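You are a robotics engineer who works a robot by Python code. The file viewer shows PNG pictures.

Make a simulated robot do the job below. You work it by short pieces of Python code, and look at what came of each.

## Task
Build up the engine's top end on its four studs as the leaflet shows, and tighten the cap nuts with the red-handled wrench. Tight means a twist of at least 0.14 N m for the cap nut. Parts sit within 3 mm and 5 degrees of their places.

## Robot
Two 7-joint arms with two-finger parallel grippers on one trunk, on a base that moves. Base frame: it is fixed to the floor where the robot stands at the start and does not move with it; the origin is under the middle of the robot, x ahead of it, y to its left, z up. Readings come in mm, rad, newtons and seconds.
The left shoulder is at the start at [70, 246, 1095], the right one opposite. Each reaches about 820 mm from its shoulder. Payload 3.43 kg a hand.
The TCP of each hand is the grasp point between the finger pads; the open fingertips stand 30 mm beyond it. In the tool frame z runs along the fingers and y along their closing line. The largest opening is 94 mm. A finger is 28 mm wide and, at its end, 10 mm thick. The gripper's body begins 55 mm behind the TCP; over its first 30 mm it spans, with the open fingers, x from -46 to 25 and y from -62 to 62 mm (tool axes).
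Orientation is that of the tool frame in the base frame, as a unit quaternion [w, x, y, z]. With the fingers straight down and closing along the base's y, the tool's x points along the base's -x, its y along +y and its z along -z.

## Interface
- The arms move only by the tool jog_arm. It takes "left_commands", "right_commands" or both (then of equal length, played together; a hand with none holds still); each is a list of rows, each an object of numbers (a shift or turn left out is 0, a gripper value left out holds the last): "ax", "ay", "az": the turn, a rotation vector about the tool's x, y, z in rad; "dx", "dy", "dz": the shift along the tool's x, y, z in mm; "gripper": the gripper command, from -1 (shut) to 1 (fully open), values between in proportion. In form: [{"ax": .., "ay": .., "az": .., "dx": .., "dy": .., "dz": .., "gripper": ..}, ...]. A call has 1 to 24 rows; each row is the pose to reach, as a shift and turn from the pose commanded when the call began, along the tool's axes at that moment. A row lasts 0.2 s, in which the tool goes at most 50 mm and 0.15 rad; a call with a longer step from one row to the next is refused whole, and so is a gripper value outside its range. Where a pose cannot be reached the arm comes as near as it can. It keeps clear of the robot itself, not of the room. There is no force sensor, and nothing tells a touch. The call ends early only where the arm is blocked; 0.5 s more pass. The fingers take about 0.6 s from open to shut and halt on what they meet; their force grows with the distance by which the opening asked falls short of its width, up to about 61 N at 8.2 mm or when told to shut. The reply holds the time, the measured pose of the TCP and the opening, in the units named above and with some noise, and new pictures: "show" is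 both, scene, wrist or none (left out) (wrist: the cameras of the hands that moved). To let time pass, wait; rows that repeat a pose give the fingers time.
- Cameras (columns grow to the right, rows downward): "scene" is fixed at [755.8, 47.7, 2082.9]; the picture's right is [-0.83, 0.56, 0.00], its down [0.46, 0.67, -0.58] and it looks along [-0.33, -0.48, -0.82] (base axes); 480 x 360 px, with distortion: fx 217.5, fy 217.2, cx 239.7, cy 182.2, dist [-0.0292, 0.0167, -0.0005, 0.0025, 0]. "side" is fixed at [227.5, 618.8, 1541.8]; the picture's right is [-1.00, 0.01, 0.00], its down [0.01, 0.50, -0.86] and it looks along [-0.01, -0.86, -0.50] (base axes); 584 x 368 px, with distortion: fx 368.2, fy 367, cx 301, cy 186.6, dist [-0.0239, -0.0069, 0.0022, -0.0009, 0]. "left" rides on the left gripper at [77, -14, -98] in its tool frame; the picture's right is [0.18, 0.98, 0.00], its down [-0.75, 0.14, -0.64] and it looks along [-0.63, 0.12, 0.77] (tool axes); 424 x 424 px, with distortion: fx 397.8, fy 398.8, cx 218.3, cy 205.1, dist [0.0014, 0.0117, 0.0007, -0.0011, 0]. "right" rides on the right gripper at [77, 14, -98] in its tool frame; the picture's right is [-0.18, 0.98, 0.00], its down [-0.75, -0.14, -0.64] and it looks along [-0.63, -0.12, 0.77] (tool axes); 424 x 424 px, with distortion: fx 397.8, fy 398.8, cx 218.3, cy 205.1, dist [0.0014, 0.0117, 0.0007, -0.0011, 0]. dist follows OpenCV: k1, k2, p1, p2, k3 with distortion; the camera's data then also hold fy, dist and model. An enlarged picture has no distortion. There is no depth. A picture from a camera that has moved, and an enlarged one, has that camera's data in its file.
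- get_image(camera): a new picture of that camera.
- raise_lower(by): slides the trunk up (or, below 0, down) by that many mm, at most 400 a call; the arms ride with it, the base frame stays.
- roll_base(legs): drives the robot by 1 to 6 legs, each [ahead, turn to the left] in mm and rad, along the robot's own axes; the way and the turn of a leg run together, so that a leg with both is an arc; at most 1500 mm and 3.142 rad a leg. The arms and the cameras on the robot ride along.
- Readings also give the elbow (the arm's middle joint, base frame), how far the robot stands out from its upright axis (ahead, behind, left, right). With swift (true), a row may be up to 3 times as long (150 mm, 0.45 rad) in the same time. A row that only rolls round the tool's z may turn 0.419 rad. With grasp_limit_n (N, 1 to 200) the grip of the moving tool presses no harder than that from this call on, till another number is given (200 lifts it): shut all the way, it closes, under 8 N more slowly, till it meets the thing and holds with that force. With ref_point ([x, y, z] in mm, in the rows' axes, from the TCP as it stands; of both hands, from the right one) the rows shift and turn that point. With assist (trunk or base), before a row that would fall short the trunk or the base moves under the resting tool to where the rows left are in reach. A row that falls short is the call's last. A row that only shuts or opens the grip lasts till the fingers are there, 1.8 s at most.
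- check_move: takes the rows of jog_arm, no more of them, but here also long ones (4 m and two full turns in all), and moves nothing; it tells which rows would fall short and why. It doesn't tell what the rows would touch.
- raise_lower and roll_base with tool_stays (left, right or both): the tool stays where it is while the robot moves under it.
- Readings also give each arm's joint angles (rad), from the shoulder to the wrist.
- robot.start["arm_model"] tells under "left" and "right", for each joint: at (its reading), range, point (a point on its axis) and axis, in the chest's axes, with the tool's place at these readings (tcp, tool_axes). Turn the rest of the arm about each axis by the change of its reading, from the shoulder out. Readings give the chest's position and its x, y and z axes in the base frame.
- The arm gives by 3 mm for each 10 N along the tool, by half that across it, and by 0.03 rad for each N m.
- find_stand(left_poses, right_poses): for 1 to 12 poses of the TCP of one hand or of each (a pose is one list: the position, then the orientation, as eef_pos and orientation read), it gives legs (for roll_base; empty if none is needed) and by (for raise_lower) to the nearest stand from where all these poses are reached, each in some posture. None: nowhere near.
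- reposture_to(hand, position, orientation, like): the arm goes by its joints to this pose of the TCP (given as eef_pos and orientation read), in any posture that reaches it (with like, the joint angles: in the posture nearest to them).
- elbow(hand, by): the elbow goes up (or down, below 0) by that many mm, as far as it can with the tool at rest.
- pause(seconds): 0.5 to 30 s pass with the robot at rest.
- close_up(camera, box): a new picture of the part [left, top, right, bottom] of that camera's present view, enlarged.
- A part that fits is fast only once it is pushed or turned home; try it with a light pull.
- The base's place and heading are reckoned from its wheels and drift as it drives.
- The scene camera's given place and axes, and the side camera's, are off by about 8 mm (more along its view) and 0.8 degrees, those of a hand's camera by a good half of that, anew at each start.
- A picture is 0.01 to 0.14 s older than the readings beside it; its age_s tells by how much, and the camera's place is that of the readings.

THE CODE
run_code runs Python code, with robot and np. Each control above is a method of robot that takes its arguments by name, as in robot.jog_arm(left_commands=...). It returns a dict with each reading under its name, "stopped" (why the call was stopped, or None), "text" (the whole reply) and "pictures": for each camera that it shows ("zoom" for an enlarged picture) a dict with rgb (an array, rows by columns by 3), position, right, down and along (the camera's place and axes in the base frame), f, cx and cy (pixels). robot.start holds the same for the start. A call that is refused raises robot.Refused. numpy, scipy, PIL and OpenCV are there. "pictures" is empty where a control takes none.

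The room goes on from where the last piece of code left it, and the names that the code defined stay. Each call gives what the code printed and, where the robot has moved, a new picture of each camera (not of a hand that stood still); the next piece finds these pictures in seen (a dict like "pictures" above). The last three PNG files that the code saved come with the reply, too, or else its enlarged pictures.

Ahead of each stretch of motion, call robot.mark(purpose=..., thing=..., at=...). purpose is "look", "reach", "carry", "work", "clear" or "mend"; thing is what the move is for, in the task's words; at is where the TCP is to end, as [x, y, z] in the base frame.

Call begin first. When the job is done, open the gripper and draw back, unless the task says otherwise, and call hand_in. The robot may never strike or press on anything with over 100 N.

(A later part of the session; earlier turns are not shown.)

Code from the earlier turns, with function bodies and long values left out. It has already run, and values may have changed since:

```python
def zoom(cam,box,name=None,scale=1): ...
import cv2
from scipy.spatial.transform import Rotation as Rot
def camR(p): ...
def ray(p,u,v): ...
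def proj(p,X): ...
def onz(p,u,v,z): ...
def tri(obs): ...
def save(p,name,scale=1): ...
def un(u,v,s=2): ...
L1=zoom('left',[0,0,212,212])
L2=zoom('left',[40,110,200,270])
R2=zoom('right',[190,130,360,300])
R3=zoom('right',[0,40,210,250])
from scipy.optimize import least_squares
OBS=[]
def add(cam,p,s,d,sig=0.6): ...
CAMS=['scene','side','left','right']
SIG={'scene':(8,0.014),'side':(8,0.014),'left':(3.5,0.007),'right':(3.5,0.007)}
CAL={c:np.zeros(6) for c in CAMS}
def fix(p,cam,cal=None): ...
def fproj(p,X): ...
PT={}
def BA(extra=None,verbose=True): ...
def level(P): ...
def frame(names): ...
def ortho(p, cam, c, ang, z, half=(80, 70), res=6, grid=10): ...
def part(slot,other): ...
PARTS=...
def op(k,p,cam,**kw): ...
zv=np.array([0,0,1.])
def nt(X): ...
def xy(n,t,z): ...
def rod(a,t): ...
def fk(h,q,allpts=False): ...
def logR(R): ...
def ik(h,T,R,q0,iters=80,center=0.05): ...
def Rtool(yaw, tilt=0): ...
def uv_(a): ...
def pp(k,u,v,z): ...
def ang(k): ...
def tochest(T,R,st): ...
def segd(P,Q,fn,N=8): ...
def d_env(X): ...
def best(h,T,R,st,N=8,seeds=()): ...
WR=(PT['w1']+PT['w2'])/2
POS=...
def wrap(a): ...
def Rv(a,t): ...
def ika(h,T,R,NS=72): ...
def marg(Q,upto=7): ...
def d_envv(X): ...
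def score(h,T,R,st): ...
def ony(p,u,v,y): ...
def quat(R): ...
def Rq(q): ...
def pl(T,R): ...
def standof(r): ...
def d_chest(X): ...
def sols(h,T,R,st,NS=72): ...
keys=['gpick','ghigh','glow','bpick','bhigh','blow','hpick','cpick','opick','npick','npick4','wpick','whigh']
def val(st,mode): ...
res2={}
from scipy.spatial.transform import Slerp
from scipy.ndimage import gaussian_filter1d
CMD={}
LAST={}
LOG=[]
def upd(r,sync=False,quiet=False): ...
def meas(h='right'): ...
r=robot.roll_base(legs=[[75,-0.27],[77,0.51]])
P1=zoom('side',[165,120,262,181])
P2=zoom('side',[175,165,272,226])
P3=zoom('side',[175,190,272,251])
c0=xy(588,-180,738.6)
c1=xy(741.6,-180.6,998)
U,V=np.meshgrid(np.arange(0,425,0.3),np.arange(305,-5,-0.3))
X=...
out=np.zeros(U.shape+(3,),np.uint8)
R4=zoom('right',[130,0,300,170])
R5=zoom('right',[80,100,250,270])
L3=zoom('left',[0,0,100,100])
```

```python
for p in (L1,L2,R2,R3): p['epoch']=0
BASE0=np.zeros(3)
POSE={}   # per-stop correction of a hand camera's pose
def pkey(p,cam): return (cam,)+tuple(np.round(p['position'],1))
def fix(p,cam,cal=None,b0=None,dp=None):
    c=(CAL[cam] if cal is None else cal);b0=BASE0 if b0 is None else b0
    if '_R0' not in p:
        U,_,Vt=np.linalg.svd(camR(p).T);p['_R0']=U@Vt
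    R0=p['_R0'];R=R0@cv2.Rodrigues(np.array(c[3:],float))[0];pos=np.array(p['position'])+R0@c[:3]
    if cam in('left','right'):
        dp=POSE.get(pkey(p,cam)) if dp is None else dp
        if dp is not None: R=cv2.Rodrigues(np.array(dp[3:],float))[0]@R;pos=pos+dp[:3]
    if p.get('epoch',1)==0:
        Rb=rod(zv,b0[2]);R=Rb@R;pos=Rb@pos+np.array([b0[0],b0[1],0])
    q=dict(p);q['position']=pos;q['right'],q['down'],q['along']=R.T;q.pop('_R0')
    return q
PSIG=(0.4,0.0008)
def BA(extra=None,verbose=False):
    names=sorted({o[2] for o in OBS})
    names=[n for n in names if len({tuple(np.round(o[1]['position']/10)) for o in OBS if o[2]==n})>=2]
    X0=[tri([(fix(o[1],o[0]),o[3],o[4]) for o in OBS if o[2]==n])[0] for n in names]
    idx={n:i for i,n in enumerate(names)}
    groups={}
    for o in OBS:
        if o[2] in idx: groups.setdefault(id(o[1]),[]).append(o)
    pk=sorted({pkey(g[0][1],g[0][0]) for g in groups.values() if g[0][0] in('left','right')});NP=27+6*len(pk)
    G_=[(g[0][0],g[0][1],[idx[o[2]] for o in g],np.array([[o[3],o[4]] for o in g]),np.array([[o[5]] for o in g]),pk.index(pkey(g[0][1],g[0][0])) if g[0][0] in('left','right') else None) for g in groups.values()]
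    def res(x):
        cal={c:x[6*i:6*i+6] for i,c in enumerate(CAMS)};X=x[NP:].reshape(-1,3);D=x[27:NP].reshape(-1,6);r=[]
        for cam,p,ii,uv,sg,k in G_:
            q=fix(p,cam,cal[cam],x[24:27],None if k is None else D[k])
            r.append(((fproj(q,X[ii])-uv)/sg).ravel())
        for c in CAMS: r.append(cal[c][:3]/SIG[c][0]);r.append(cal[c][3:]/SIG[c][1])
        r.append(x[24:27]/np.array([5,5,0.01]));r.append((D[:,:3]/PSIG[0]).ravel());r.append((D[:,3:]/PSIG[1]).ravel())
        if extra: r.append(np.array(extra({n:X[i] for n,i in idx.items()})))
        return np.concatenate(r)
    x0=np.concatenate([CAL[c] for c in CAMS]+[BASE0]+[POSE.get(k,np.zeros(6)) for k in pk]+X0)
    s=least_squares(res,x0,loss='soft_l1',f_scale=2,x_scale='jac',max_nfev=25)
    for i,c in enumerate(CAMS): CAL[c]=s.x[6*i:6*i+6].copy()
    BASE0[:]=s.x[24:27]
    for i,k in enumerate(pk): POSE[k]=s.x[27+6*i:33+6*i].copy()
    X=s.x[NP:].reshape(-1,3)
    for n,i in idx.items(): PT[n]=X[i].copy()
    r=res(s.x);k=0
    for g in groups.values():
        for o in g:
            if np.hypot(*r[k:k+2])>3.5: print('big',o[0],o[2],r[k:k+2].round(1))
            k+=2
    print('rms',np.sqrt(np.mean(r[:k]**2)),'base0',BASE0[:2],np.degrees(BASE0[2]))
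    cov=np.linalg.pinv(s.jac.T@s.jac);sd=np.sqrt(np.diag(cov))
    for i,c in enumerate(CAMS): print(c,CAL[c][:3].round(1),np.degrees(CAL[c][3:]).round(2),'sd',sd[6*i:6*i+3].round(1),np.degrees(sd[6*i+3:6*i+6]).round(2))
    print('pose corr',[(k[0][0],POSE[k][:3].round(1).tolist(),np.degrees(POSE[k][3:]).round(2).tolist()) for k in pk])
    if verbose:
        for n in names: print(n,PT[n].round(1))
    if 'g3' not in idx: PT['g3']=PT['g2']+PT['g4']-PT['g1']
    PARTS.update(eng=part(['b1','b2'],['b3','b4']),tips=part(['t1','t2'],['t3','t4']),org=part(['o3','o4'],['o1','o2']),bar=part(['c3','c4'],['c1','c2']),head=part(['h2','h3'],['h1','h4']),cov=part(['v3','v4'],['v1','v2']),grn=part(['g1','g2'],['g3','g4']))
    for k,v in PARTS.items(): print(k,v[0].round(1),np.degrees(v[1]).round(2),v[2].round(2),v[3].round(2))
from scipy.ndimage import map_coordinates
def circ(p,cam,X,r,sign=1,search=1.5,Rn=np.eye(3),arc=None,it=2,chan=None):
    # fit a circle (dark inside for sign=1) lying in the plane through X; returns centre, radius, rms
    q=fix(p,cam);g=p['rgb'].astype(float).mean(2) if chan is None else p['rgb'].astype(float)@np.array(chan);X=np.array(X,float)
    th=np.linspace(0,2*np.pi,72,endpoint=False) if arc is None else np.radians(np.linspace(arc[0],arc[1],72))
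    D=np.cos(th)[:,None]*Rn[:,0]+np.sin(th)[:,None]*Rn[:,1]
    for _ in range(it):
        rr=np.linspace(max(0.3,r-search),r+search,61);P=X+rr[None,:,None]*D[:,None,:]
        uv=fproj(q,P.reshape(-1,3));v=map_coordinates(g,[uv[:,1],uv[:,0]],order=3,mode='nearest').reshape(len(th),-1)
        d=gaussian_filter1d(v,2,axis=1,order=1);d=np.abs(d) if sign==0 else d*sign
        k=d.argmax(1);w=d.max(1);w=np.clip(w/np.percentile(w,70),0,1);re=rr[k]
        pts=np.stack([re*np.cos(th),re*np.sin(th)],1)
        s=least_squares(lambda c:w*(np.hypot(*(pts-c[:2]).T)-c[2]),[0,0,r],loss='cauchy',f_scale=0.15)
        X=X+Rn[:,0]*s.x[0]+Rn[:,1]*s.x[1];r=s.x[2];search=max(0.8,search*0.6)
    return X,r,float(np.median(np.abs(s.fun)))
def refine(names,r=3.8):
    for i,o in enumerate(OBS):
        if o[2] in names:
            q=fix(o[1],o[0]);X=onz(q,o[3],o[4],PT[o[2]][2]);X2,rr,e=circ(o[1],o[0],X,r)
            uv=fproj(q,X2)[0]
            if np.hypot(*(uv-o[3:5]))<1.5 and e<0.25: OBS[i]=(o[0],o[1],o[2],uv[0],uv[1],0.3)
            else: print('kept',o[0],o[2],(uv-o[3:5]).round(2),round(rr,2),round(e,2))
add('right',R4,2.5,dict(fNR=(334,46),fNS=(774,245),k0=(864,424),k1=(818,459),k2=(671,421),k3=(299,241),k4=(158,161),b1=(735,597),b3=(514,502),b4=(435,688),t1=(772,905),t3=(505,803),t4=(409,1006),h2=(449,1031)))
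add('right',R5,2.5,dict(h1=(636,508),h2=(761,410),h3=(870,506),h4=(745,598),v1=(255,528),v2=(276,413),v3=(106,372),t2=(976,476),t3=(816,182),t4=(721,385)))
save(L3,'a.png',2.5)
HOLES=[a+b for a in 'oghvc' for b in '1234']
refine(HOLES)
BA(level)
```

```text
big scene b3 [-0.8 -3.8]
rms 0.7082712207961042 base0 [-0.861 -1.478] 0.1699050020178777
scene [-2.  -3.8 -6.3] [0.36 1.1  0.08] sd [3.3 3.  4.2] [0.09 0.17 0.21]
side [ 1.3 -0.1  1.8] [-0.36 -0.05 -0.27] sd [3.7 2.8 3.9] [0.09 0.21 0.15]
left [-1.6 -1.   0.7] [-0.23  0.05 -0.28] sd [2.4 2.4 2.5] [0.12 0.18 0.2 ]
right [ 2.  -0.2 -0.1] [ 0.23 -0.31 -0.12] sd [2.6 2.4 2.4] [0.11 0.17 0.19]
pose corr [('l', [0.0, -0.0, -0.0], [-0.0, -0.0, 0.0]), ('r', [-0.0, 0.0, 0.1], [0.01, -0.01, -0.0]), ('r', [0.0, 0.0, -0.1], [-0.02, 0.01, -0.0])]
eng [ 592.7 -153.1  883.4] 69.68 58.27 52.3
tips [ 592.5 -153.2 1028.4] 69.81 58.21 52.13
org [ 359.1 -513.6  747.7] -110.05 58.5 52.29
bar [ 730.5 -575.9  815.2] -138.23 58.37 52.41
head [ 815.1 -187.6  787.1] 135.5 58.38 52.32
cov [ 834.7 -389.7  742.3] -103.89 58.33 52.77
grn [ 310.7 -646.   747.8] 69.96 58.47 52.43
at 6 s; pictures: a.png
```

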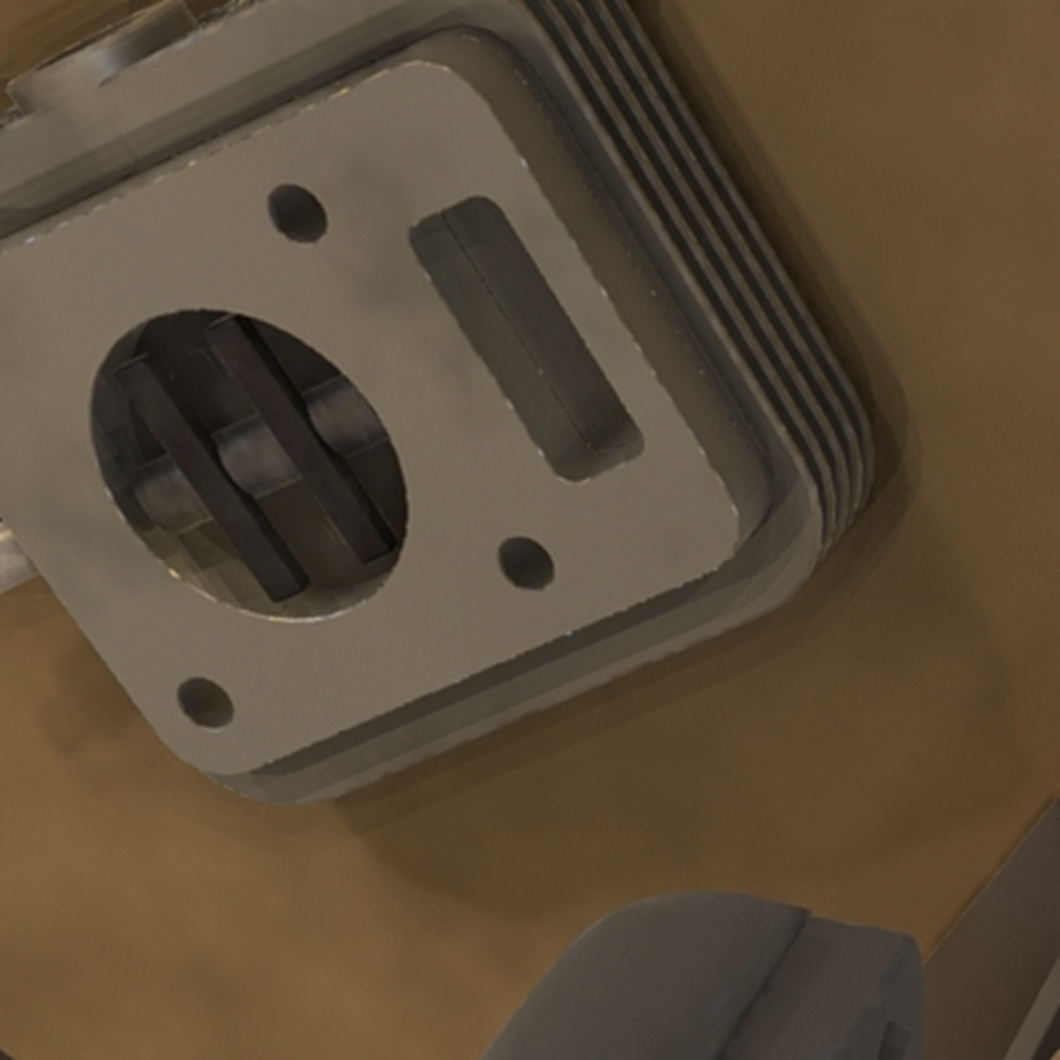

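```python
add('left',L3,2.5,dict(h2=(298,213),h3=(526,562),h4=(206,702)))
refine(HOLES);BA(level)
def mkpath(P0,wps,v=42,w=0.13,N=None,smooth=0.08,ease=1.5):
    # wps: list of (pos,R); corners are rounded, speed eased at both ends
    P=[P0]+list(wps);seg=[]
    for a,b in zip(P[:-1],P[1:]): seg.append(max(np.linalg.norm(b[0]-a[0])/v,np.linalg.norm(logR(b[1]@a[1].T))/w,1e-6))
    S=np.concatenate([[0],np.cumsum(seg)]);L=S[-1];M=601;s=np.linspace(0,L,M)
    pos=np.stack([np.interp(s,S,[p[0][k] for p in P]) for k in range(3)],1)
    qs=Slerp(S,Rot.from_matrix([p[1] for p in P]))(np.clip(s,0,L)).as_quat()
    for i in range(1,M):
        if qs[i]@qs[i-1]<0: qs[i]*=-1
    if len(wps)>1 and smooth:
        A_=np.hstack([pos,qs]);pad=np.vstack([2*A_[0]-A_[:0:-1],A_,2*A_[-1]-A_[-2::-1]]);sg=min(smooth*M,0.7*M/L)
        A_=gaussian_filter1d(pad,sg,axis=0)[M-1:2*M-1];pos,qs=A_[:,:3],A_[:,3:]
    n=N or max(1,int(np.ceil(L+ease)))
    tt=np.linspace(0,n,2001);e=min(ease,n/2) if ease else 1e-6;sp=np.clip(np.minimum(tt,n-tt)/e,0,1);cs=np.cumsum(sp);cs/=cs[-1]
    f=np.interp(np.arange(1,n+1),tt,cs)*(M-1);out=[]
    for x in f:
        q=np.array([np.interp(x,np.arange(M),qs[:,k]) for k in range(4)])
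        out.append((np.array([np.interp(x,np.arange(M),pos[:,k]) for k in range(3)]),Rot.from_quat(q).as_matrix()))
    out[-1]=(np.array(P[-1][0],float),P[-1][1]);return out
def gv(w): return float(np.clip(w/47.0-1,-1,1))
def torows(P0,path,grip=None):
    rows=[]
    for i,(T,R) in enumerate(path):
        d=P0[1].T@(T-P0[0]);a=logR(P0[1].T@R)
        row=dict(dx=float(d[0]),dy=float(d[1]),dz=float(d[2]),ax=float(a[0]),ay=float(a[1]),az=float(a[2]))
        if grip is not None and grip[i] is not None: row['gripper']=float(grip[i])
        rows.append(row)
    return rows
def chk(h,poses):
    r=robot.check_move(**{h+'_commands':torows(CMD[h],poses)});return r['text']
def run(right=None,left=None,rg=None,lg=None,quiet=False,**kw):
    a={}
    if right: a['right_commands']=torows(CMD['right'],right,rg)
    if left: a['left_commands']=torows(CMD['left'],left,lg)
    r=robot.jog_arm(**a,**kw);upd(r,False,True)
    for h,p in (('right',right),('left',left)):
        if p:
            CMD[h]=p[-1];T,R=meas(h)
            print(h,'t',r['t'],'pos',T,'err',(T-p[-1][0]).round(1),'rot err deg',np.degrees(logR(R@p[-1][1].T)).round(2),'w',r[h+'_width'],'q',r[h+'_joint angles'],'elbow nt',nt(r[h+'_elbow']).round(),'chest z',r['chest position'][2])
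    if r['stopped'] or 'short' in r['text']: print('STOPPED',r['stopped'],r['text'])
    return r
def stand():
    c=LAST['chest position'];a=LAST['chest axes'][0];q=nt(c);return (q[0],q[1],np.degrees(np.arctan2(a[1],a[0])),c[2])
def follow(h,path,q0=None,st=None,show=3):
    st=st or stand();q=np.array(LAST[h+'_joint angles'] if q0 is None else q0)
    for i,(T,R) in enumerate(path):
        Q,m,c,EL=sols(h,T,R,st,360)
        if len(Q)==0: print(i,'unreachable');continue
        k=(np.sum((Q-q)**2,1)+3*np.maximum(0,0.25-m)**2*10).argmin();dq=np.abs(Q[k]-q).max();q=Q[k]
        if i%show==0 or i==len(path)-1 or m[k]<0.05: print(i,q.round(2),'m %.2f c %.0f dq %.2f'%(m[k],c[k],dq),'elbow',nt(EL[k]).round())
    return q
TG=45
gz=PARTS['grn'][0][2]
Rg=Rtool(ang('grn')+180,TG)
Gpre=(pp('grn',54,0,gz+22+75),Rg)
pr=mkpath(CMD['right'],[Gpre]);print(len(pr));q=follow('right',pr)
Re=Rtool(ang('tips')+180,TG)
p2=mkpath(Gpre,[(pp('grn',54,0,gz+22),Rg)])+mkpath(Gpre,[(xy(520,-350,1000),Rg),(xy(560,-50,1100),Re),(pp('tips',54,0,1080),Re)])+mkpath((pp('tips',54,0,1080),Re),[(pp('tips',54,0,915),Re)])
follow('right',p2,q)
print(chk('right',[Gpre,(pp('grn',54,0,gz+22),Rg),Gpre,(xy(520,-350,1000),Rg),(xy(560,-50,1100),Re),(pp('tips',54,0,1080),Re),(pp('tips',54,0,915),Re)]))
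Lobs=(xy(432,325,1105),Rtool(-77-7+180,-54))
pL=mkpath(CMD['left'],[Lobs]);print(len(pL));follow('left',pL);print(chk('left',[Lobs]))
```

```text
kept side v4 [-0.67  0.13] 2.83 0.28
big scene b3 [-0.8 -3.8]
rms 0.7033860255308778 base0 [-0.769 -1.408] 0.19656618751325575
scene [-2.3 -3.8 -7.5] [0.36 1.09 0.06] sd [3.2 2.9 4.1] [0.09 0.17 0.2 ]
side [1.6 0.2 0.8] [-0.36 -0.07 -0.28] sd [3.7 2.8 3.8] [0.09 0.21 0.15]
left [-1.7 -1.2  0.8] [-0.21  0.04 -0.26] sd [2.4 2.4 2.4] [0.12 0.17 0.2 ]
right [ 1.9 -0.2 -0.1] [ 0.24 -0.31 -0.13] sd [2.6 2.4 2.4] [0.11 0.17 0.19]
pose corr [('l', [0.1, 0.0, 0.1], [0.0, -0.02, 0.01]), ('l', [-0.1, -0.1, -0.1], [-0.01, 0.02, -0.01]), ('r', [-0.1, -0.1, 0.0], [0.01, 0.01, -0.01]), ('r', [0.1, 0.1, -0.0], [-0.01, -0.0, 0.01])]
eng [ 593.1 -152.9  882.8] 69.69 58.34 52.37
tips [ 593. -153. 1028.] 69.83 58.29 52.2
org [ 359.4 -514.   747. ] -110.02 58.57 52.36
bar [ 731.3 -576.2  814.5] -138.21 58.44 52.47
head [ 815.9 -187.4  786.4] 135.53 58.48 52.47
cov [ 835.6 -389.8  741.5] -103.87 58.4 52.84
grn [ 311.  -646.5  747. ] 69.98 58.53 52.49
18
0 [ 2.76  1.16  1.51  2.26  1.57  2.65 -2.93] m 0.08 c 36 dq 0.04 elbow [ 525. -310. 1382.]
1 [ 2.92  1.27  1.31  2.37  1.53  2.7  -3.07] m -0.07 c 27 dq 0.20 elbow [ 514. -335. 1358.]
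2 [2.96 1.41 1.23 2.47 1.29 2.93 2.94] m -0.06 c 32 dq 6.01 elbow [ 514. -351. 1320.]
3 [1.02 1.73 3.1  2.57 1.1  3.06 2.61] m -0.54 c 47 dq 1.95 elbow [ 478. -380. 1300.]
4 [1.35 1.97 2.66 2.66 1.2  2.86 2.51] m -0.15 c 62 dq 0.44 elbow [ 415. -406. 1298.]
5 [1.42 2.17 2.47 2.74 1.16 2.73 2.36] m -0.23 c 78 dq 0.21 elbow [ 358. -415. 1296.]
6 [1.42 2.35 2.29 2.8  1.09 2.59 2.24] m -0.29 c 96 dq 0.18 elbow [ 310. -414. 1298.]
7 [1.38 2.49 2.12 2.83 0.99 2.41 2.17] m -0.32 c 114 dq 0.18 elbow [ 275. -407. 1307.]
8 [1.31 2.57 1.92 2.84 0.86 2.24 2.15] m -0.33 c 132 dq 0.19 elbow [ 257. -399. 1319.]
9 [1.24 2.6  1.73 2.82 0.71 2.09 2.15] m -0.30 c 139 dq 0.19 elbow [ 254. -395. 1331.]
10 [1.16 2.58 1.56 2.77 0.58 1.95 2.17] m -0.25 c 142 dq 0.17 elbow [ 264. -395. 1340.]
11 [1.11 2.52 1.41 2.69 0.45 1.84 2.2 ] m -0.18 c 150 dq 0.15 elbow [ 281. -398. 1342.]
12 [1.09 2.44 1.28 2.6  0.34 1.75 2.23] m -0.09 c 159 dq 0.13 elbow [ 301. -403. 1338.]
13 [1.08 2.36 1.17 2.49 0.25 1.67 2.26] m 0.02 c 168 dq 0.11 elbow [ 322. -408. 1328.]
15 [1.08 2.16 0.98 2.25 0.14 1.52 2.34] m 0.27 c 171 dq 0.13 elbow [ 371. -413. 1302.]
17 [1.1  2.01 0.85 2.07 0.1  1.42 2.41] m 0.44 c 147 dq 0.05 elbow [ 405. -411. 1281.]
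0 [1.11 1.98 0.82 2.04 0.11 1.41 2.45] m 0.47 c 142 dq 0.04 elbow [ 414. -409. 1274.]
3 [1.19 1.66 0.56 1.83 0.21 1.25 2.75] m 0.26 c 109 dq 0.07 elbow [ 484. -380. 1231.]
6 [0.96 2.19 1.15 2.36 0.11 1.65 2.24] m 0.15 c 184 dq 0.12 elbow [ 373. -408. 1324.]
7 [0.94 2.26 1.27 2.47 0.14 1.76 2.16] m 0.04 c 179 dq 0.12 elbow [ 360. -405. 1338.]
8 [0.93 2.29 1.39 2.56 0.18 1.88 2.08] m -0.05 c 176 dq 0.12 elbow [ 354. -403. 1347.]
9 [0.91 2.25 1.52 2.62 0.21 2.03 2.05] m -0.11 c 172 dq 0.15 elbow [ 368. -402. 1347.]
10 [0.9  2.14 1.66 2.66 0.23 2.22 2.02] m -0.14 c 154 dq 0.19 elbow [ 398. -401. 1335.]
11 [0.84 2.   1.84 2.66 0.22 2.43 1.99] m -0.14 c 141 dq 0.21 elbow [ 437. -394. 1320.]
12 [0.71 1.84 2.08 2.63 0.15 2.69 1.89] m -0.12 c 135 dq 0.27 elbow [ 478. -380. 1300.]
13 [ 0.1   1.72  2.79  2.58 -0.05  3.06  1.66] m -0.22 c 128 dq 0.71 elbow [ 519. -355. 1287.]
14 [2.48 1.3  0.47 2.51 0.35 2.84 1.99] m -0.00 c 128 dq 2.38 elbow [ 556. -315. 1306.]
15 [2.25 1.15 0.76 2.42 0.54 2.77 2.12] m 0.09 c 134 dq 0.29 elbow [ 581. -275. 1320.]
18 [2.02 0.73 1.01 2.04 0.85 2.61 2.27] m 0.25 c 152 dq 0.15 elbow [ 616. -154. 1338.]
21 [1.92 0.44 1.04 1.67 0.9  2.59 2.19] m 0.27 c 126 dq 0.06 elbow [ 613.  -67. 1331.]
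24 [1.71 0.42 1.07 1.6  0.85 2.45 2.33] m 0.42 c 117 dq 0.10 elbow [ 621.  -57. 1273.]
27 [1.5  0.37 1.07 1.46 0.81 2.31 2.41] m 0.56 c 53 dq 0.03 elbow [ 616.  -43. 1217.]
right hand would fall short: row 1, 2, 3, 4, 5, 6, 7 (row 1: joint 7 at its end (1 is at the shoulder); short by 637.0 mm and 1.169 rad; another posture of the arm reaches the last pose; with assist the robot looks for a place from which the rows are in reach)
16
0 [ 2.7   0.01  0.96  1.38  0.19 -1.78  1.45] m 0.27 c 52 dq 0.06 elbow [ 198.  341. 1504.]
3 [ 2.67  0.28  1.01  1.75 -0.18 -1.35  1.08] m 0.30 c 86 dq 0.13 elbow [ 158.  407. 1497.]
6 [ 2.55  0.56  1.04  2.03 -0.51 -1.05  0.74] m 0.42 c 121 dq 0.11 elbow [ 127.  479. 1457.]
9 [ 2.34  0.83  1.06  2.2  -0.72 -0.86  0.29] m 0.32 c 156 dq 0.16 elbow [  96.  537. 1388.]
12 [ 2.03  1.05  1.14  2.22 -0.69 -0.83 -0.35] m 0.29 c 180 dq 0.24 elbow [  66.  566. 1313.]
15 [ 1.8   1.13  1.22  2.16 -0.5  -0.9  -0.88] m 0.36 c 186 dq 0.08 elbow [  52.  572. 1274.]
every row is in reach
at 6 s; pictures: scene, side
```

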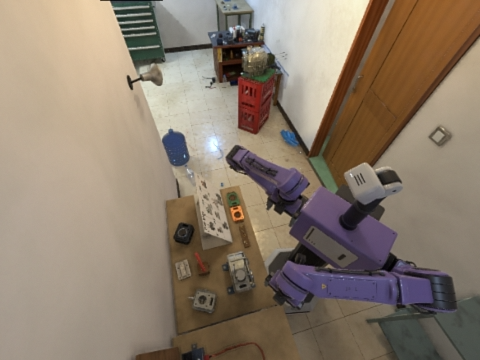

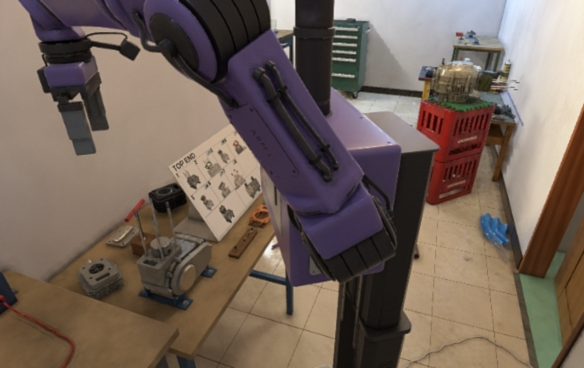

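```python
st=stand();print(st)
def listing(name,T,R,z):
    Q,m,c,EL=sols('right',T,R,st[:3]+(z,),120)
    if len(Q)==0: print(name,'none');return
    m6=marg(Q,6)
    for br in (1,-1):
        ok=np.sign(Q[:,5])==br
        sc=np.where(ok,np.minimum(np.minimum(m6,0.7),c/100)-0.15*np.abs(Q[:,2]-1.0)-0.1*np.abs(Q[:,1]-0.8),-9);k=sc.argmax()
        print('%-8s'%name,z,br,Q[k].round(2),'m %.2f c %.0f'%(m6[k],c[k]),nt(EL[k]).round())
listing('gpick',pp('grn',54,0,769),Rg,1250)
listing('ghigh',pp('tips',54,0,1080),Re,1250)
listing('glow',pp('tips',54,0,915),Re,1250)
for z in (1250,1150):
    listing('bar+u',pp('bar',10,0,838),Rtool(ang('bar')),z)
    listing('enghi+u',pp('eng',10,0,1150),Rtool(70),z)
    listing('englo+u',pp('eng',10,0,980),Rtool(70),z)
    listing('org+u',pp('org',10,0,772),Rtool(-110),z)
    listing('head+u',pp('head',10,0,810),Rtool(ang('head')),z)
    listing('cov+u',pp('cov',10,0,773),Rtool(ang('cov')),z)
    listing('nut160',PT['n2']+[0,0,20],Rtool(160),z)
    listing('wr84',WR+[0,0,15],Rtool(84),z)
    listing('whigh70',pp('eng',0,0,1200),Rtool(70),z)
```

```text
(np.float64(145.5200345859559), np.float64(38.17289004126105), np.float64(13.51512180974547), 1250.5)
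gpick    1250 1 [0.5  1.62 1.21 1.83 0.24 1.22 2.81] m 0.68 c 109 [ 498. -372. 1233.]
gpick    1250 -1 [ 0.5   1.62  1.21  1.83 -2.23 -1.22  0.34] m 0.64 c 109 [ 498. -372. 1233.]
ghigh    1250 1 [2.15 0.27 0.75 1.67 1.4  2.19 2.35] m 0.67 c 102 [ 580.  -38. 1388.]
ghigh    1250 -1 [ 2.15  0.27  0.75  1.67 -0.2  -2.19  0.76] m 0.67 c 102 [ 580.  -38. 1388.]
glow     1250 1 [1.65 0.28 0.85 1.46 1.14 2.07 2.53] m 0.68 c 68 [ 609.  -19. 1254.]
glow     1250 -1 [ 1.65  0.28  0.85  1.46 -0.61 -2.07  0.78] m 0.68 c 68 [ 609.  -19. 1254.]
bar+u    1250 1 [1.32 1.14 0.95 0.68 1.92 1.16 1.7 ] m 0.64 c 55 [ 592. -264. 1197.]
bar+u    1250 -1 [ 1.32  1.14  0.95  0.68 -0.59 -1.16 -0.81] m 0.64 c 55 [ 592. -264. 1197.]
enghi+u  1250 1 [ 2.36  1.08  1.    2.17  1.37  1.82 -0.59] m 0.34 c 181 [ 576. -265. 1351.]
enghi+u  1250 -1 [ 2.36  1.08  1.    2.17 -0.63 -1.82 -2.59] m 0.34 c 181 [ 576. -265. 1351.]
englo+u  1250 1 [ 1.9   1.08  0.97  2.18  1.1   1.45 -0.34] m 0.34 c 99 [ 604. -246. 1285.]
englo+u  1250 -1 [ 1.9   1.08  0.97  2.18 -1.21 -1.45 -2.65] m 0.34 c 99 [ 604. -246. 1285.]
org+u    1250 1 [0.73 1.89 1.03 1.89 1.15 0.26 2.29] m 0.62 c 139 [ 448. -396. 1290.]
org+u    1250 -1 [ 0.73  1.89  1.03  1.89 -1.86 -0.26 -0.73] m 0.62 c 139 [ 448. -396. 1290.]
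head+u   1250 1 [ 1.44  0.48  0.83  0.87  1.78  1.06 -2.16] m 0.83 c 67 [ 621.  -79. 1195.]
head+u   1250 -1 [ 1.44  0.48  0.83  0.87 -0.79 -1.06  1.56] m 0.83 c 67 [ 621.  -79. 1195.]
cov+u none
nut160   1250 1 [ 0.85  1.78  1.05  2.16  0.52  0.64 -1.87] m 0.35 c 144 [ 469. -389. 1262.]
nut160   1250 -1 [ 0.85  1.78  1.05  2.16 -2.29 -0.64  1.6 ] m 0.35 c 144 [ 469. -389. 1262.]
wr84     1250 1 [ 1.74  1.21  0.94  1.57  1.28  1.29 -1.28] m 0.95 c 113 [ 589. -279. 1253.]
wr84     1250 -1 [ 1.74  1.21  0.94  1.57 -1.14 -1.29  2.59] m 0.95 c 113 [ 589. -279. 1253.]
whigh70  1250 1 [ 2.54  1.07  0.95  2.13  1.44  1.93 -0.69] m 0.39 c 180 [ 561. -273. 1372.]
whigh70  1250 -1 [ 2.54  1.07  0.95  2.13 -0.45 -1.93 -2.58] m 0.39 c 180 [ 561. -273. 1372.]
bar+u    1150 1 [ 2.12  1.05 -0.04  0.98  2.29  1.12  1.68] m 0.57 c 56 [ 593. -263. 1199.]
bar+u    1150 -1 [ 2.04  0.82 -0.38  0.98  0.31 -1.06 -1.11] m 0.93 c 62 [ 612. -212. 1211.]
enghi+u  1150 1 [ 2.44  1.03  1.17  2.02  1.38  2.13 -0.78] m 0.50 c 175 [ 569. -258. 1275.]
enghi+u  1150 -1 [ 2.44  1.03  1.17  2.02 -0.29 -2.13 -2.45] m 0.50 c 175 [ 569. -258. 1275.]
englo+u  1150 1 [ 2.18  1.11  0.98  2.21  1.26  1.67 -0.48] m 0.30 c 99 [ 588. -262. 1224.]
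englo+u  1150 -1 [ 2.18  1.11  0.98  2.21 -0.87 -1.67 -2.62] m 0.30 c 99 [ 588. -262. 1224.]
org+u    1150 1 [0.28 2.2  1.45 2.15 1.72 0.21 1.83] m 0.37 c 139 [ 442. -362. 1290.]
org+u    1150 -1 [ 0.28  2.2   1.45  2.15 -1.32 -0.21 -1.21] m 0.37 c 139 [ 442. -362. 1290.]
head+u   1150 1 [ 1.62  0.67  1.    1.15  1.49  1.29 -2.09] m 1.07 c 63 [ 631. -128. 1145.]
head+u   1150 -1 [ 1.62  0.67  1.    1.15 -0.93 -1.29  1.77] m 1.07 c 63 [ 631. -128. 1145.]
cov+u    1150 1 [1.5  0.75 0.75 0.65 1.95 1.23 1.43] m 0.62 c 35 [ 627. -158. 1113.]
cov+u    1150 -1 [ 1.5   0.75  0.75  0.65 -0.51 -1.23 -1.04] m 0.62 c 35 [ 627. -158. 1113.]
nut160   1150 1 [ 1.18  2.25  1.02  2.44  0.73  1.   -2.48] m 0.07 c 144 [ 343. -416. 1197.]
nut160   1150 -1 [ 1.18  2.25  1.02  2.44 -1.88 -1.    1.19] m 0.07 c 144 [ 343. -416. 1197.]
wr84     1150 1 [ 1.97  1.31  0.97  1.67  1.17  1.61 -1.39] m 0.85 c 94 [ 572. -302. 1173.]
wr84     1150 -1 [ 1.97  1.31  0.97  1.67 -1.01 -1.61  2.71] m 0.85 c 94 [ 572. -302. 1173.]
whigh70  1150 1 [ 2.47  1.01  1.26  1.92  1.3   2.34 -0.93] m 0.50 c 173 [ 565. -256. 1283.]
whigh70  1150 -1 [ 2.47  1.01  1.26  1.92 -0.1  -2.34 -2.34] m 0.50 c 173 [ 565. -256. 1283.]
at 6 s; pictures: none, as the robot has not moved
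```

```python
def pick_q(T,R,br=-1,z=None,h='right',q7=None):
    s=stand();s=s[:3]+(z or s[3],)
    Q,m,c,EL=sols(h,T,R,s,180);ok=np.sign(Q[:,5])==br
    sc=np.where(ok,np.minimum(np.minimum(m,0.7),c/100)-0.15*np.abs(Q[:,2]-1.0)-0.1*np.abs(Q[:,1]-0.8),-9);return Q[sc.argmax()]
def world(h,q,st=None):
    st=st or stand();B_=rod(zv,np.radians(st[2]));o=xy(st[0],st[1],st[3]);T,R,pts,ax=fk(h,q,True);return B_@T+o,B_@R,pts@B_.T+o
Gpre=(pp('grn',54,0,gz+22+130),Rg)
qg=pick_q(*Gpre);print(qg)
q0=np.array(LAST['right_joint angles'])
for s in np.linspace(0,1,11):
    T,R,pts=world('right',q0+(qg-q0)*s);line=CMD['right'][0]+(Gpre[0]-CMD['right'][0])*s
    print(round(s,1),nt(T).round(),'wrist',nt(pts[5]).round(),'elbow',nt(pts[3]).round(),'env',d_envv(np.array([T+30*R[:,2],T-70*R[:,2],pts[5]])).round())
p2=mkpath(Gpre,[(pp('grn',54,0,gz+22),Rg)])+mkpath((pp('grn',54,0,gz+22),Rg),[(pp('grn',54,0,gz+70),Rg),(xy(610,-370,930),Rg),(xy(650,-170,1085),Re),(pp('tips',54,0,1090),Re)])+mkpath((pp('tips',54,0,1080),Re),[(pp('tips',54,0,915),Re)])
follow('right',p2,qg,show=2)
```

```text
[ 1.066  2.224  1.002  2.218 -2.169 -1.497 -0.051]
0.0 [ 432.  -24. 1362.] wrist [ 432.  -25. 1552.] elbow [ 526. -304. 1390.] env [338. 429. 543.]
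0.1 [ 573.   30. 1347.] wrist [ 505.  -20. 1517.] elbow [ 541. -311. 1354.] env [289. 380. 490.]
0.2 [ 700.   44. 1346.] wrist [ 569.  -22. 1466.] elbow [ 546. -322. 1317.] env [274. 343. 426.]
0.3 [ 788.   35. 1347.] wrist [ 619.  -32. 1403.] elbow [ 540. -337. 1285.] env [180. 269. 376.]
0.4 [ 826.   27. 1333.] wrist [ 653.  -52. 1332.] elbow [ 524. -353. 1259.] env [142. 233. 311.]
0.5 [ 820.   33. 1280.] wrist [ 669.  -80. 1258.] elbow [ 501. -370. 1242.] env [151. 231. 252.]
0.6 [ 783.   33. 1177.] wrist [ 666. -117. 1188.] elbow [ 472. -387. 1235.] env [194. 187. 213.]
0.7 [ 722.  -10. 1039.] wrist [ 647. -161. 1127.] elbow [ 441. -401. 1239.] env [ 96. 113. 160.]
0.8 [ 645. -121.  914.] wrist [ 613. -210. 1078.] elbow [ 409. -411. 1254.] env [ 77.  86. 152.]
0.9 [ 568. -285.  858.] wrist [ 567. -262. 1046.] elbow [ 379. -415. 1279.] env [ 64. 114. 175.]
1.0 [ 514. -447.  899.] wrist [ 513. -313. 1034.] elbow [ 355. -413. 1312.] env [136. 172. 215.]
0 [ 1.07  2.18  0.97  2.19 -2.18 -1.48 -0.02] m 0.33 c 168 dq 0.05 elbow [ 366. -413. 1306.]
2 [ 1.13  1.9   0.75  1.98 -2.24 -1.38  0.16] m 0.53 c 133 dq 0.15 elbow [ 432. -404. 1262.]
4 [ 1.09  1.65  0.65  1.83 -2.23 -1.25  0.31] m 0.63 c 109 dq 0.08 elbow [ 488. -379. 1232.]
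6 [ 1.08  1.86  0.81  1.98 -2.21 -1.38  0.17] m 0.53 c 126 dq 0.15 elbow [ 442. -401. 1263.]
8 [ 1.12  1.99  1.02  2.12 -2.02 -1.62  0.06] m 0.39 c 120 dq 0.12 elbow [ 414. -409. 1278.]
10 [ 1.19  2.    1.21  2.19 -1.77 -1.89  0.06] m 0.32 c 111 dq 0.14 elbow [ 415. -409. 1277.]
12 [ 1.21  1.93  1.4   2.28 -1.44 -2.22  0.27] m 0.23 c 126 dq 0.18 elbow [ 437. -402. 1272.]
14 [ 1.13  1.78  1.67  2.31 -0.96 -2.63  0.64] m 0.20 c 147 dq 0.26 elbow [ 477. -385. 1267.]
16 [ 2.95  1.26 -0.04  2.26 -0.68 -2.54  0.73] m 0.02 c 150 dq 2.49 elbow [ 531. -333. 1330.]
18 [ 2.54  0.96  0.39  2.18 -0.56 -2.31  0.72] m 0.33 c 150 dq 0.16 elbow [ 569. -252. 1380.]
20 [ 2.35  0.68  0.59  2.04 -0.42 -2.2   0.74] m 0.48 c 143 dq 0.13 elbow [ 588. -167. 1398.]
22 [ 2.23  0.43  0.71  1.83 -0.27 -2.19  0.76] m 0.67 c 117 dq 0.13 elbow [ 587.  -88. 1399.]
24 [ 2.18  0.26  0.74  1.67 -0.17 -2.21  0.75] m 0.66 c 100 dq 0.05 elbow [ 576.  -40. 1395.]
26 [ 2.04  0.26  0.74  1.64 -0.31 -2.1   0.74] m 0.66 c 106 dq 0.08 elbow [ 590.  -28. 1360.]
28 [ 1.86  0.22  0.73  1.55 -0.47 -1.98  0.7 ] m 0.62 c 109 dq 0.09 elbow [ 599.  -10. 1310.]
30 [ 1.73  0.2   0.72  1.46 -0.56 -1.93  0.68] m 0.60 c 77 dq 0.03 elbow [ 600.   -1. 1275.]
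at 6 s; pictures: none, as the robot has not moved
```

```python
W1=(xy(650,-220,1190),Rtool(55))
pa=mkpath(CMD['right'],[(xy(590,-60,1300),Rtool(130)),W1],w=0.14);print(len(pa));q=follow('right',pa)
Gpre=(pp('grn',54,0,gz+22+90),Rg)
pb=mkpath(W1,[(xy(600,-380,1030),Rtool(-35,12)),Gpre],w=0.143,ease=1.2);print(len(pb));q=follow('right',pb,q)
Gat=(pp('grn',54,0,gz+22),Rg)
carry=[(pp('grn',54,0,gz+70),Rg),(xy(610,-370,930),Rg),(xy(665,-170,1085),Re),(pp('tips',54,0,1090),Re)]
seq=[pa[5],pa[11],pa[-1],pb[7],pb[14],pb[-1],Gat]+carry+[(pp('tips',54,0,915),Re)]
print(chk('right',seq))
```

```text
19
0 [ 2.75  1.14  1.53  2.23  1.55  2.65 -2.87] m 0.13 c 45 dq 0.03 elbow [ 527. -305. 1387.]
3 [ 2.81  1.26  1.31  2.23  1.29  2.75 -2.74] m 0.11 c 83 dq 0.10 elbow [ 525. -326. 1357.]
6 [ 2.9   1.35  1.07  2.19  1.06  2.8  -2.57] m 0.07 c 123 dq 0.08 elbow [ 522. -340. 1334.]
7 [ 2.94  1.37  0.98  2.17  1.    2.79 -2.49] m 0.03 c 140 dq 0.09 elbow [ 521. -343. 1327.]
8 [ 2.92  1.41  0.97  2.16  0.87  2.87 -2.47] m -0.00 c 156 dq 0.13 elbow [ 522. -346. 1314.]
9 [ 3.02  1.48  0.85  2.17  0.63  3.06 -2.56] m -0.20 c 167 dq 0.24 elbow [ 519. -353. 1296.]
10 [ 3.13 -0.56 -0.74  2.19  3.07  1.63 -3.13] m -0.21 c 24 dq 2.45 elbow [ 285.   -1. 1507.]
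11 [ 3.14 -0.48 -0.74  2.2   3.05  1.54 -2.94] m -0.19 c 35 dq 0.18 elbow [ 295.  -21. 1517.]
12 [ 3.13 -0.41 -0.77  2.21  3.04  1.47 -2.79] m -0.17 c 40 dq 0.16 elbow [ 306.  -34. 1524.]
13 [ 3.13 -0.34 -0.79  2.21  3.01  1.4  -2.63] m -0.16 c 46 dq 0.16 elbow [ 318.  -50. 1530.]
14 [ 3.1  -0.29 -0.82  2.21  3.01  1.34 -2.49] m -0.15 c 51 dq 0.13 elbow [ 332.  -61. 1534.]
15 [ 3.1  -0.21 -0.85  2.2   2.98  1.28 -2.34] m -0.13 c 59 dq 0.16 elbow [ 345.  -78. 1537.]
16 [ 3.08 -0.15 -0.88  2.18  2.98  1.22 -2.21] m -0.12 c 65 dq 0.13 elbow [ 359.  -89. 1538.]
17 [ 3.07 -0.09 -0.91  2.17  2.96  1.18 -2.07] m -0.10 c 72 dq 0.14 elbow [ 371. -104. 1539.]
18 [ 3.06 -0.07 -0.92  2.16  2.95  1.16 -2.03] m -0.09 c 74 dq 0.04 elbow [ 376. -108. 1539.]
23
0 [ 3.07 -0.05 -0.93  2.17  2.96  1.13 -1.97] m -0.10 c 76 dq 0.05 elbow [ 377. -113. 1539.]
1 [ 3.07 -0.02 -0.97  2.2   2.98  1.06 -1.86] m -0.11 c 80 dq 0.11 elbow [ 381. -122. 1539.]
2 [ 3.09  0.02 -1.01  2.22  2.97  0.98 -1.73] m -0.12 c 86 dq 0.14 elbow [ 383. -137. 1538.]
3 [ 3.1   0.06 -1.05  2.24  2.98  0.91 -1.61] m -0.13 c 91 dq 0.12 elbow [ 386. -150. 1537.]
4 [ 3.11  0.1  -1.1   2.26  2.98  0.83 -1.48] m -0.14 c 96 dq 0.12 elbow [ 389. -163. 1535.]
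5 [ 3.11  0.14 -1.14  2.27  3.01  0.76 -1.38] m -0.15 c 101 dq 0.10 elbow [ 395. -174. 1533.]
6 [ 3.12  0.19 -1.19  2.27  3.03  0.68 -1.27] m -0.16 c 106 dq 0.10 elbow [ 400. -186. 1530.]
7 [ 3.14  0.24 -1.23  2.27  3.01  0.61 -1.14] m -0.17 c 112 dq 0.13 elbow [ 402. -202. 1525.]
8 [ 3.13  0.28 -1.28  2.27  3.07  0.54 -1.06] m -0.20 c 117 dq 0.08 elbow [ 410. -212. 1520.]
9 [ 3.14  0.33 -1.32  2.26  3.08  0.48 -0.96] m -0.22 c 123 dq 0.11 elbow [ 414. -226. 1515.]
12 [ 2.45  0.35 -1.34  2.27  1.69 -0.74  1.67] m 0.24 c 119 dq 0.12 elbow [ 553. -138. 1448.]
15 [ 2.26  0.44 -1.19  2.34  2.43 -0.67  1.39] m 0.17 c 135 dq 0.26 elbow [ 589. -143. 1401.]
18 [ 1.52  0.19 -0.94  2.29  2.88 -0.9   2.13] m -0.01 c 123 dq 0.39 elbow [ 615.  -39. 1220.]
19 [ 1.27  0.03 -0.94  2.25  2.9  -0.9   2.51] m -0.04 c 72 dq 0.38 elbow [ 583.   -6. 1149.]
20 [ 1.07 -0.11 -0.97  2.2   2.86 -0.87  2.88] m 0.00 c 25 dq 0.37 elbow [ 542.   13. 1096.]
21 [ 1.08 -0.08 -0.92  2.14  2.81 -0.7   2.94] m 0.05 c 26 dq 0.16 elbow [ 547.    7. 1098.]
22 [ 1.11 -0.04 -0.88  2.11  2.8  -0.62  2.91] m 0.06 c 31 dq 0.08 elbow [ 556.    1. 1105.]
right hand would fall short: row 2, 3, 4, 5, 6, 7, 8, 9, 10, 11, 12 (row 2: joint 1, 6 at its end (1 is at the shoulder); short by 97.0 mm and 0.698 rad; another posture of the arm reaches the last pose; with assist the robot looks for a place from which the rows are in reach)
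at 6 s; pictures: scene, side
```

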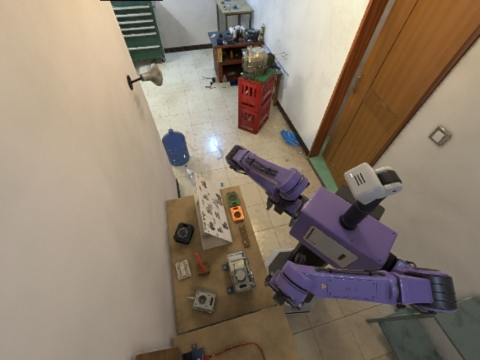

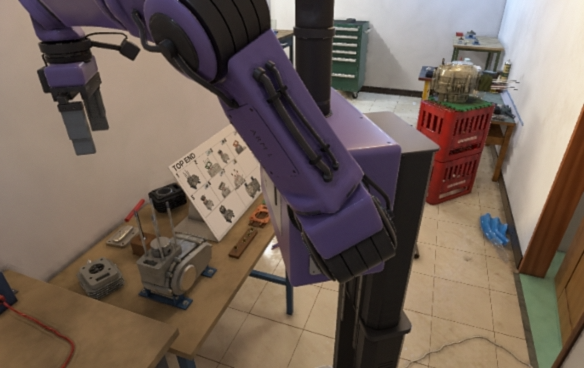

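```python
for W0,W1 in [((xy(560,10,1230),Rtool(150)),(xy(660,-130,1120),Rtool(70))),((xy(560,40,1230),Rtool(140)),(xy(650,60,1130),Rtool(60)))]:
    pa=mkpath(CMD['right'],[W0,W1],w=0.14);print(len(pa));q=follow('right',pa,show=4)
    pb=mkpath(W1,[(xy(640,-300,1030),Rtool(-20,8)),Gpre],w=0.143,ease=1.2,v=46);print(len(pb));q=follow('right',pb,q,show=4)
    seq=[pa[5],pa[11],pa[-1],pb[7],pb[14],pb[-1],Gat]+carry+[(pp('tips',54,0,915),Re)]
    print(chk('right',seq))
```

```text
17
0 [ 2.74  1.14  1.52  2.24  1.57  2.61 -2.84] m 0.17 c 43 dq 0.05 elbow [ 528. -304. 1386.]
4 [ 2.5   1.28  1.34  2.32  1.34  2.37 -2.33] m 0.19 c 87 dq 0.13 elbow [ 548. -313. 1335.]
8 [ 2.36  1.48  1.26  2.34  1.07  2.37 -1.98] m 0.17 c 153 dq 0.07 elbow [ 534. -343. 1282.]
12 [ 2.39  1.72  1.12  2.32  0.79  2.46 -1.74] m 0.19 c 208 dq 0.07 elbow [ 498. -372. 1229.]
16 [ 2.36  1.87  1.08  2.25  0.62  2.46 -1.5 ] m 0.27 c 205 dq 0.04 elbow [ 470. -383. 1198.]
24
0 [ 2.34  1.9   1.09  2.26  0.6   2.46 -1.47] m 0.26 c 204 dq 0.04 elbow [ 463. -386. 1193.]
4 [ 2.3   2.18  1.15  2.3   0.41  2.48 -1.17] m 0.21 c 186 dq 0.07 elbow [ 397. -394. 1146.]
8 [ 2.19  2.39  1.22  2.29  0.42  2.3  -0.71] m 0.18 c 165 dq 0.18 elbow [ 335. -394. 1131.]
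12 [1.53 2.47 1.4  2.31 0.86 1.51 0.2 ] m 0.10 c 156 dq 0.27 elbow [ 278. -413. 1254.]
16 [0.98 2.42 1.33 2.38 0.55 1.05 1.34] m 0.13 c 162 dq 0.20 elbow [ 316. -399. 1355.]
20 [1.12 2.26 1.   2.26 0.1  1.35 1.96] m 0.25 c 178 dq 0.14 elbow [ 344. -414. 1308.]
23 [1.21 2.13 0.82 2.11 0.05 1.49 2.27] m 0.40 c 155 dq 0.06 elbow [ 370. -417. 1279.]
right hand would fall short: row 4, 10, 11, 12 (row 4: joint 7 at its end (1 is at the shoulder); short by 85.0 mm and 3.386 rad; another posture of the arm reaches the last pose; with assist the robot looks for a place from which the rows are in reach)
19
0 [ 2.73  1.13  1.53  2.23  1.57  2.61 -2.83] m 0.17 c 43 dq 0.06 elbow [ 529. -302. 1388.]
4 [ 2.52  1.19  1.4   2.29  1.44  2.36 -2.27] m 0.22 c 79 dq 0.14 elbow [ 551. -298. 1358.]
8 [ 2.34  1.18  1.29  2.24  1.31  2.16 -1.74] m 0.27 c 163 dq 0.13 elbow [ 568. -286. 1339.]
12 [ 2.27  1.18  1.2   2.19  1.26  2.04 -1.22] m 0.32 c 189 dq 0.13 elbow [ 574. -282. 1330.]
16 [ 2.15  1.16  1.18  2.11  1.21  1.94 -0.7 ] m 0.40 c 188 dq 0.13 elbow [ 583. -273. 1318.]
18 [ 2.13  1.15  1.16  2.08  1.21  1.9  -0.54] m 0.44 c 187 dq 0.04 elbow [ 586. -270. 1316.]
23
0 [ 2.14  1.21  1.15  2.12  1.18  1.91 -0.5 ] m 0.40 c 191 dq 0.06 elbow [ 579. -284. 1308.]
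4 [ 2.23  1.86  1.07  2.36  0.74  2.16 -0.41] m 0.16 c 205 dq 0.16 elbow [ 466. -386. 1204.]
8 [ 2.07  2.35  1.24  2.33  0.55  2.14 -0.38] m 0.18 c 169 dq 0.10 elbow [ 332. -403. 1154.]
12 [1.28 2.48 1.42 2.35 0.88 1.26 0.53] m 0.09 c 155 dq 0.30 elbow [ 282. -408. 1306.]
16 [1.01 2.39 1.24 2.37 0.39 1.12 1.53] m 0.15 c 166 dq 0.17 elbow [ 321. -403. 1344.]
20 [1.13 2.19 0.94 2.2  0.07 1.41 2.12] m 0.31 c 169 dq 0.14 elbow [ 359. -415. 1299.]
22 [1.19 2.12 0.83 2.11 0.06 1.48 2.29] m 0.40 c 155 dq 0.05 elbow [ 374. -416. 1281.]
right hand would fall short: row 4, 5, 6, 7, 8, 9, 10, 11, 12 (row 4: joint 7 at its end (1 is at the shoulder); short by 163.0 mm and 3.089 rad; another posture of the arm reaches the last pose; with assist the robot looks for a place from which the rows are in reach)
at 6 s; pictures: scene, side
```

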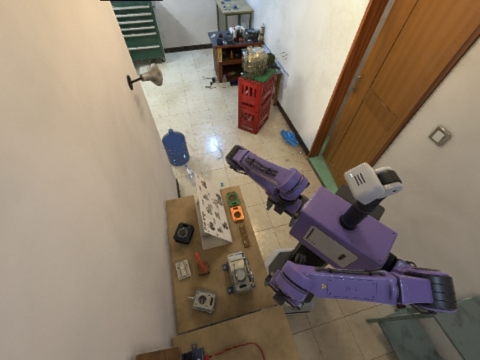

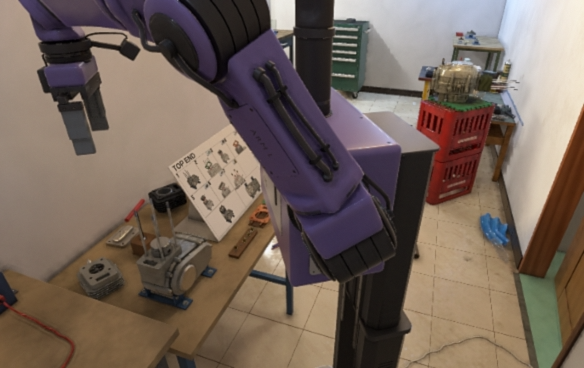

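```python
def torows(P0,path,grip=None):
    rows=[];prev=np.zeros(3)
    for i,(T,R) in enumerate(path):
        d=P0[1].T@(T-P0[0]);a=Rot.from_matrix(P0[1].T@R).as_rotvec();n=np.linalg.norm(a)
        if n>1e-6: a=min([a*(n+k*2*np.pi)/n for k in (-1,0,1)],key=lambda b:np.linalg.norm(b-prev))
        prev=a
        row=dict(dx=float(d[0]),dy=float(d[1]),dz=float(d[2]),ax=float(a[0]),ay=float(a[1]),az=float(a[2]))
        if grip is not None and grip[i] is not None: row['gripper']=float(grip[i])
        rows.append(row)
    return rows
HP=np.array([[x,y,30] for x in(-14,14) for y in(-57,57)]+[[x,y,z] for x in(-46,25) for y in(-62,0,62) for z in(-55,-85,-120)]+[[100,14,-98],[77,14,-75],[77,40,-98],[77,-12,-98]]+[[60*np.cos(a),60*np.sin(a),z] for a in np.arange(8)*np.pi/4 for z in (-150,-200)],float)
def hclear(path,extra=None):
    P=HP if extra is None else np.vstack([HP,extra])
    return np.array([d_envv(T+P@R.T).min() for T,R in path]).round()
W0,W1=(xy(560,40,1230),Rtool(140)),(xy(660,30,1120),Rtool(55))
pa=mkpath(CMD['right'],[W0,W1],w=0.14);print(len(pa),hclear(pa))
for mid in ([(xy(655,-150,1020),Rtool(0,0)),(xy(590,-330,920),Rtool(-60,15))],[(xy(640,-130,1000),Rtool(0,0)),(xy(570,-330,900),Rtool(-60,10))]):
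    pb=mkpath(W1,mid+[Gpre],w=0.143,ease=1.2,v=46);print(len(pb),hclear(pb));q=follow('right',pb,[ 2.13,1.15,1.16,2.08,1.21,1.9,-0.54],show=4)
    seq=[pa[5],pa[11],pa[-1]]+pb[2::3]+[pb[-1],Gat]+carry+[(pp('tips',54,0,915),Re)]
    print(len(seq),chk('right',seq))
```

```text
19 [321. 301. 278. 250. 224. 200. 180. 165. 154. 143. 133. 123. 114. 104.  93.  82.  72.  62.  59.]
23 [53. 39. 27. 36. 57. 52. 44. 46. 53. 60. 52. 46. 41. 37. 34. 34. 37. 41. 46. 50. 54. 59. 62.]
0 [ 2.14  1.3   1.12  2.13  1.12  1.93 -0.49] m 0.38 c 198 dq 0.15 elbow [ 568. -304. 1295.]
4 [ 2.27  1.75  0.9   2.27  0.81  2.04 -0.24] m 0.24 c 202 dq 0.12 elbow [ 490. -376. 1217.]
8 [ 2.08  2.18  1.    2.33  0.55  2.02 -0.01] m 0.18 c 180 dq 0.11 elbow [ 380. -404. 1166.]
12 [1.63 2.41 1.12 2.36 0.63 1.48 0.61] m 0.15 c 162 dq 0.26 elbow [ 293. -415. 1225.]
16 [1.2  2.36 1.1  2.31 0.44 1.1  1.52] m 0.20 c 167 dq 0.17 elbow [ 313. -413. 1306.]
20 [1.28 2.25 0.85 2.19 0.04 1.43 2.04] m 0.31 c 167 dq 0.11 elbow [ 335. -418. 1278.]
22 [1.32 2.19 0.77 2.11 0.   1.53 2.19] m 0.38 c 155 dq 0.05 elbow [ 351. -419. 1268.]
17 right hand would fall short: row 15, 16, 17 (row 15: joint 3, 6 at its end (1 is at the shoulder); short by 40.0 mm and 0.0 rad; another posture of the arm reaches the last pose; with assist the robot looks for a place from which the rows are in reach)
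23 [52. 34. 18. 25. 45. 62. 48. 50. 57. 65. 57. 52. 47. 44. 41. 41. 42. 45. 49. 53. 56. 60. 62.]
0 [ 2.14  1.3   1.11  2.13  1.13  1.92 -0.48] m 0.38 c 197 dq 0.15 elbow [ 568. -303. 1296.]
4 [ 2.12  1.71  0.98  2.3   0.86  1.94 -0.13] m 0.22 c 184 dq 0.11 elbow [ 496. -373. 1228.]
8 [2.   2.16 0.97 2.37 0.59 1.9  0.13] m 0.14 c 170 dq 0.12 elbow [ 380. -407. 1176.]
12 [1.55 2.4  1.09 2.35 0.69 1.37 0.68] m 0.16 c 163 dq 0.26 elbow [ 294. -416. 1240.]
16 [1.16 2.34 1.07 2.29 0.49 1.03 1.56] m 0.22 c 170 dq 0.17 elbow [ 320. -412. 1311.]
20 [1.25 2.24 0.85 2.19 0.07 1.4  2.07] m 0.33 c 167 dq 0.12 elbow [ 341. -418. 1282.]
22 [1.28 2.16 0.79 2.11 0.02 1.52 2.22] m 0.40 c 155 dq 0.05 elbow [ 359. -418. 1272.]
17 right hand would fall short: row 15, 16, 17 (row 15: joint 3, 6 at its end (1 is at the shoulder); short by 40.0 mm and 0.0 rad; another posture of the arm reaches the last pose; with assist the robot looks for a place from which the rows are in reach)
at 6 s; pictures: scene, side
```

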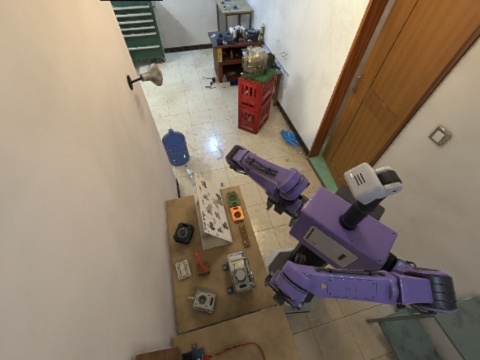

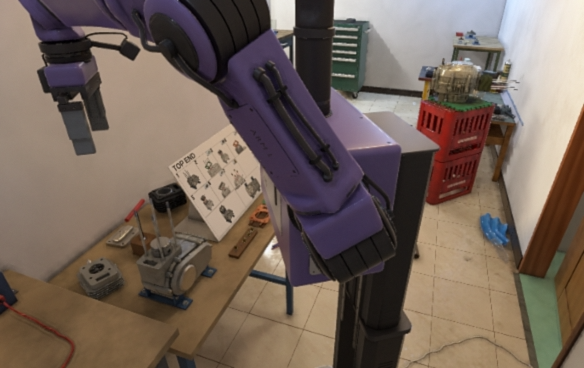

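```python
pb=mkpath(W1,[(xy(655,-150,1020),Rtool(0,0)),(xy(590,-330,920),Rtool(-60,15)),Gpre],w=0.143,ease=1.2,v=46)
pre=[pa[5],pa[11],pa[-1]]+pb[3::4]+[pb[-1],Gat]
ya=ang('tips')+180
var={}
for nm,(n1,z1,t1,y1,n2,z2,t2,y2) in dict(a=(560,850,45,-110,620,900,45,-110),b=(560,850,20,-110,630,950,10,-110),c=(570,870,10,-80,640,990,0,-80),d=(540,830,45,-130,600,880,45,-140),e=(560,850,30,-130,630,950,30,-150),f=(540,820,20,-110,590,880,10,-110)).items():
    c=[(pp('grn',54,0,gz+60),Rg),(xy(n1,-330,z1),Rtool(y1,t1)),(xy(n2,-190,z2),Rtool(y2,t2)),(xy(640,-70,1075),Rtool(-110,(t2+45)/2)),(pp('tips',54,0,1090),Re)]
    var[nm]=c;print(nm,hclear(mkpath(Gat,c)).min(),chk('right',pre+c+[(pp('tips',54,0,915),Re)])[:150])
```

```text
a 2.0 every row is in reach
b 9.0 every row is in reach
c 14.0 every row is in reach
d 3.0 right hand would fall short: row 13, 14, 15, 16 (row 13: joint 1, 6 at its end (1 is at the shoulder); short by 4.0 mm and 0.0 rad; another posture of
e 9.0 every row is in reach
f 9.0 every row is in reach
at 6 s; pictures: scene, side
```

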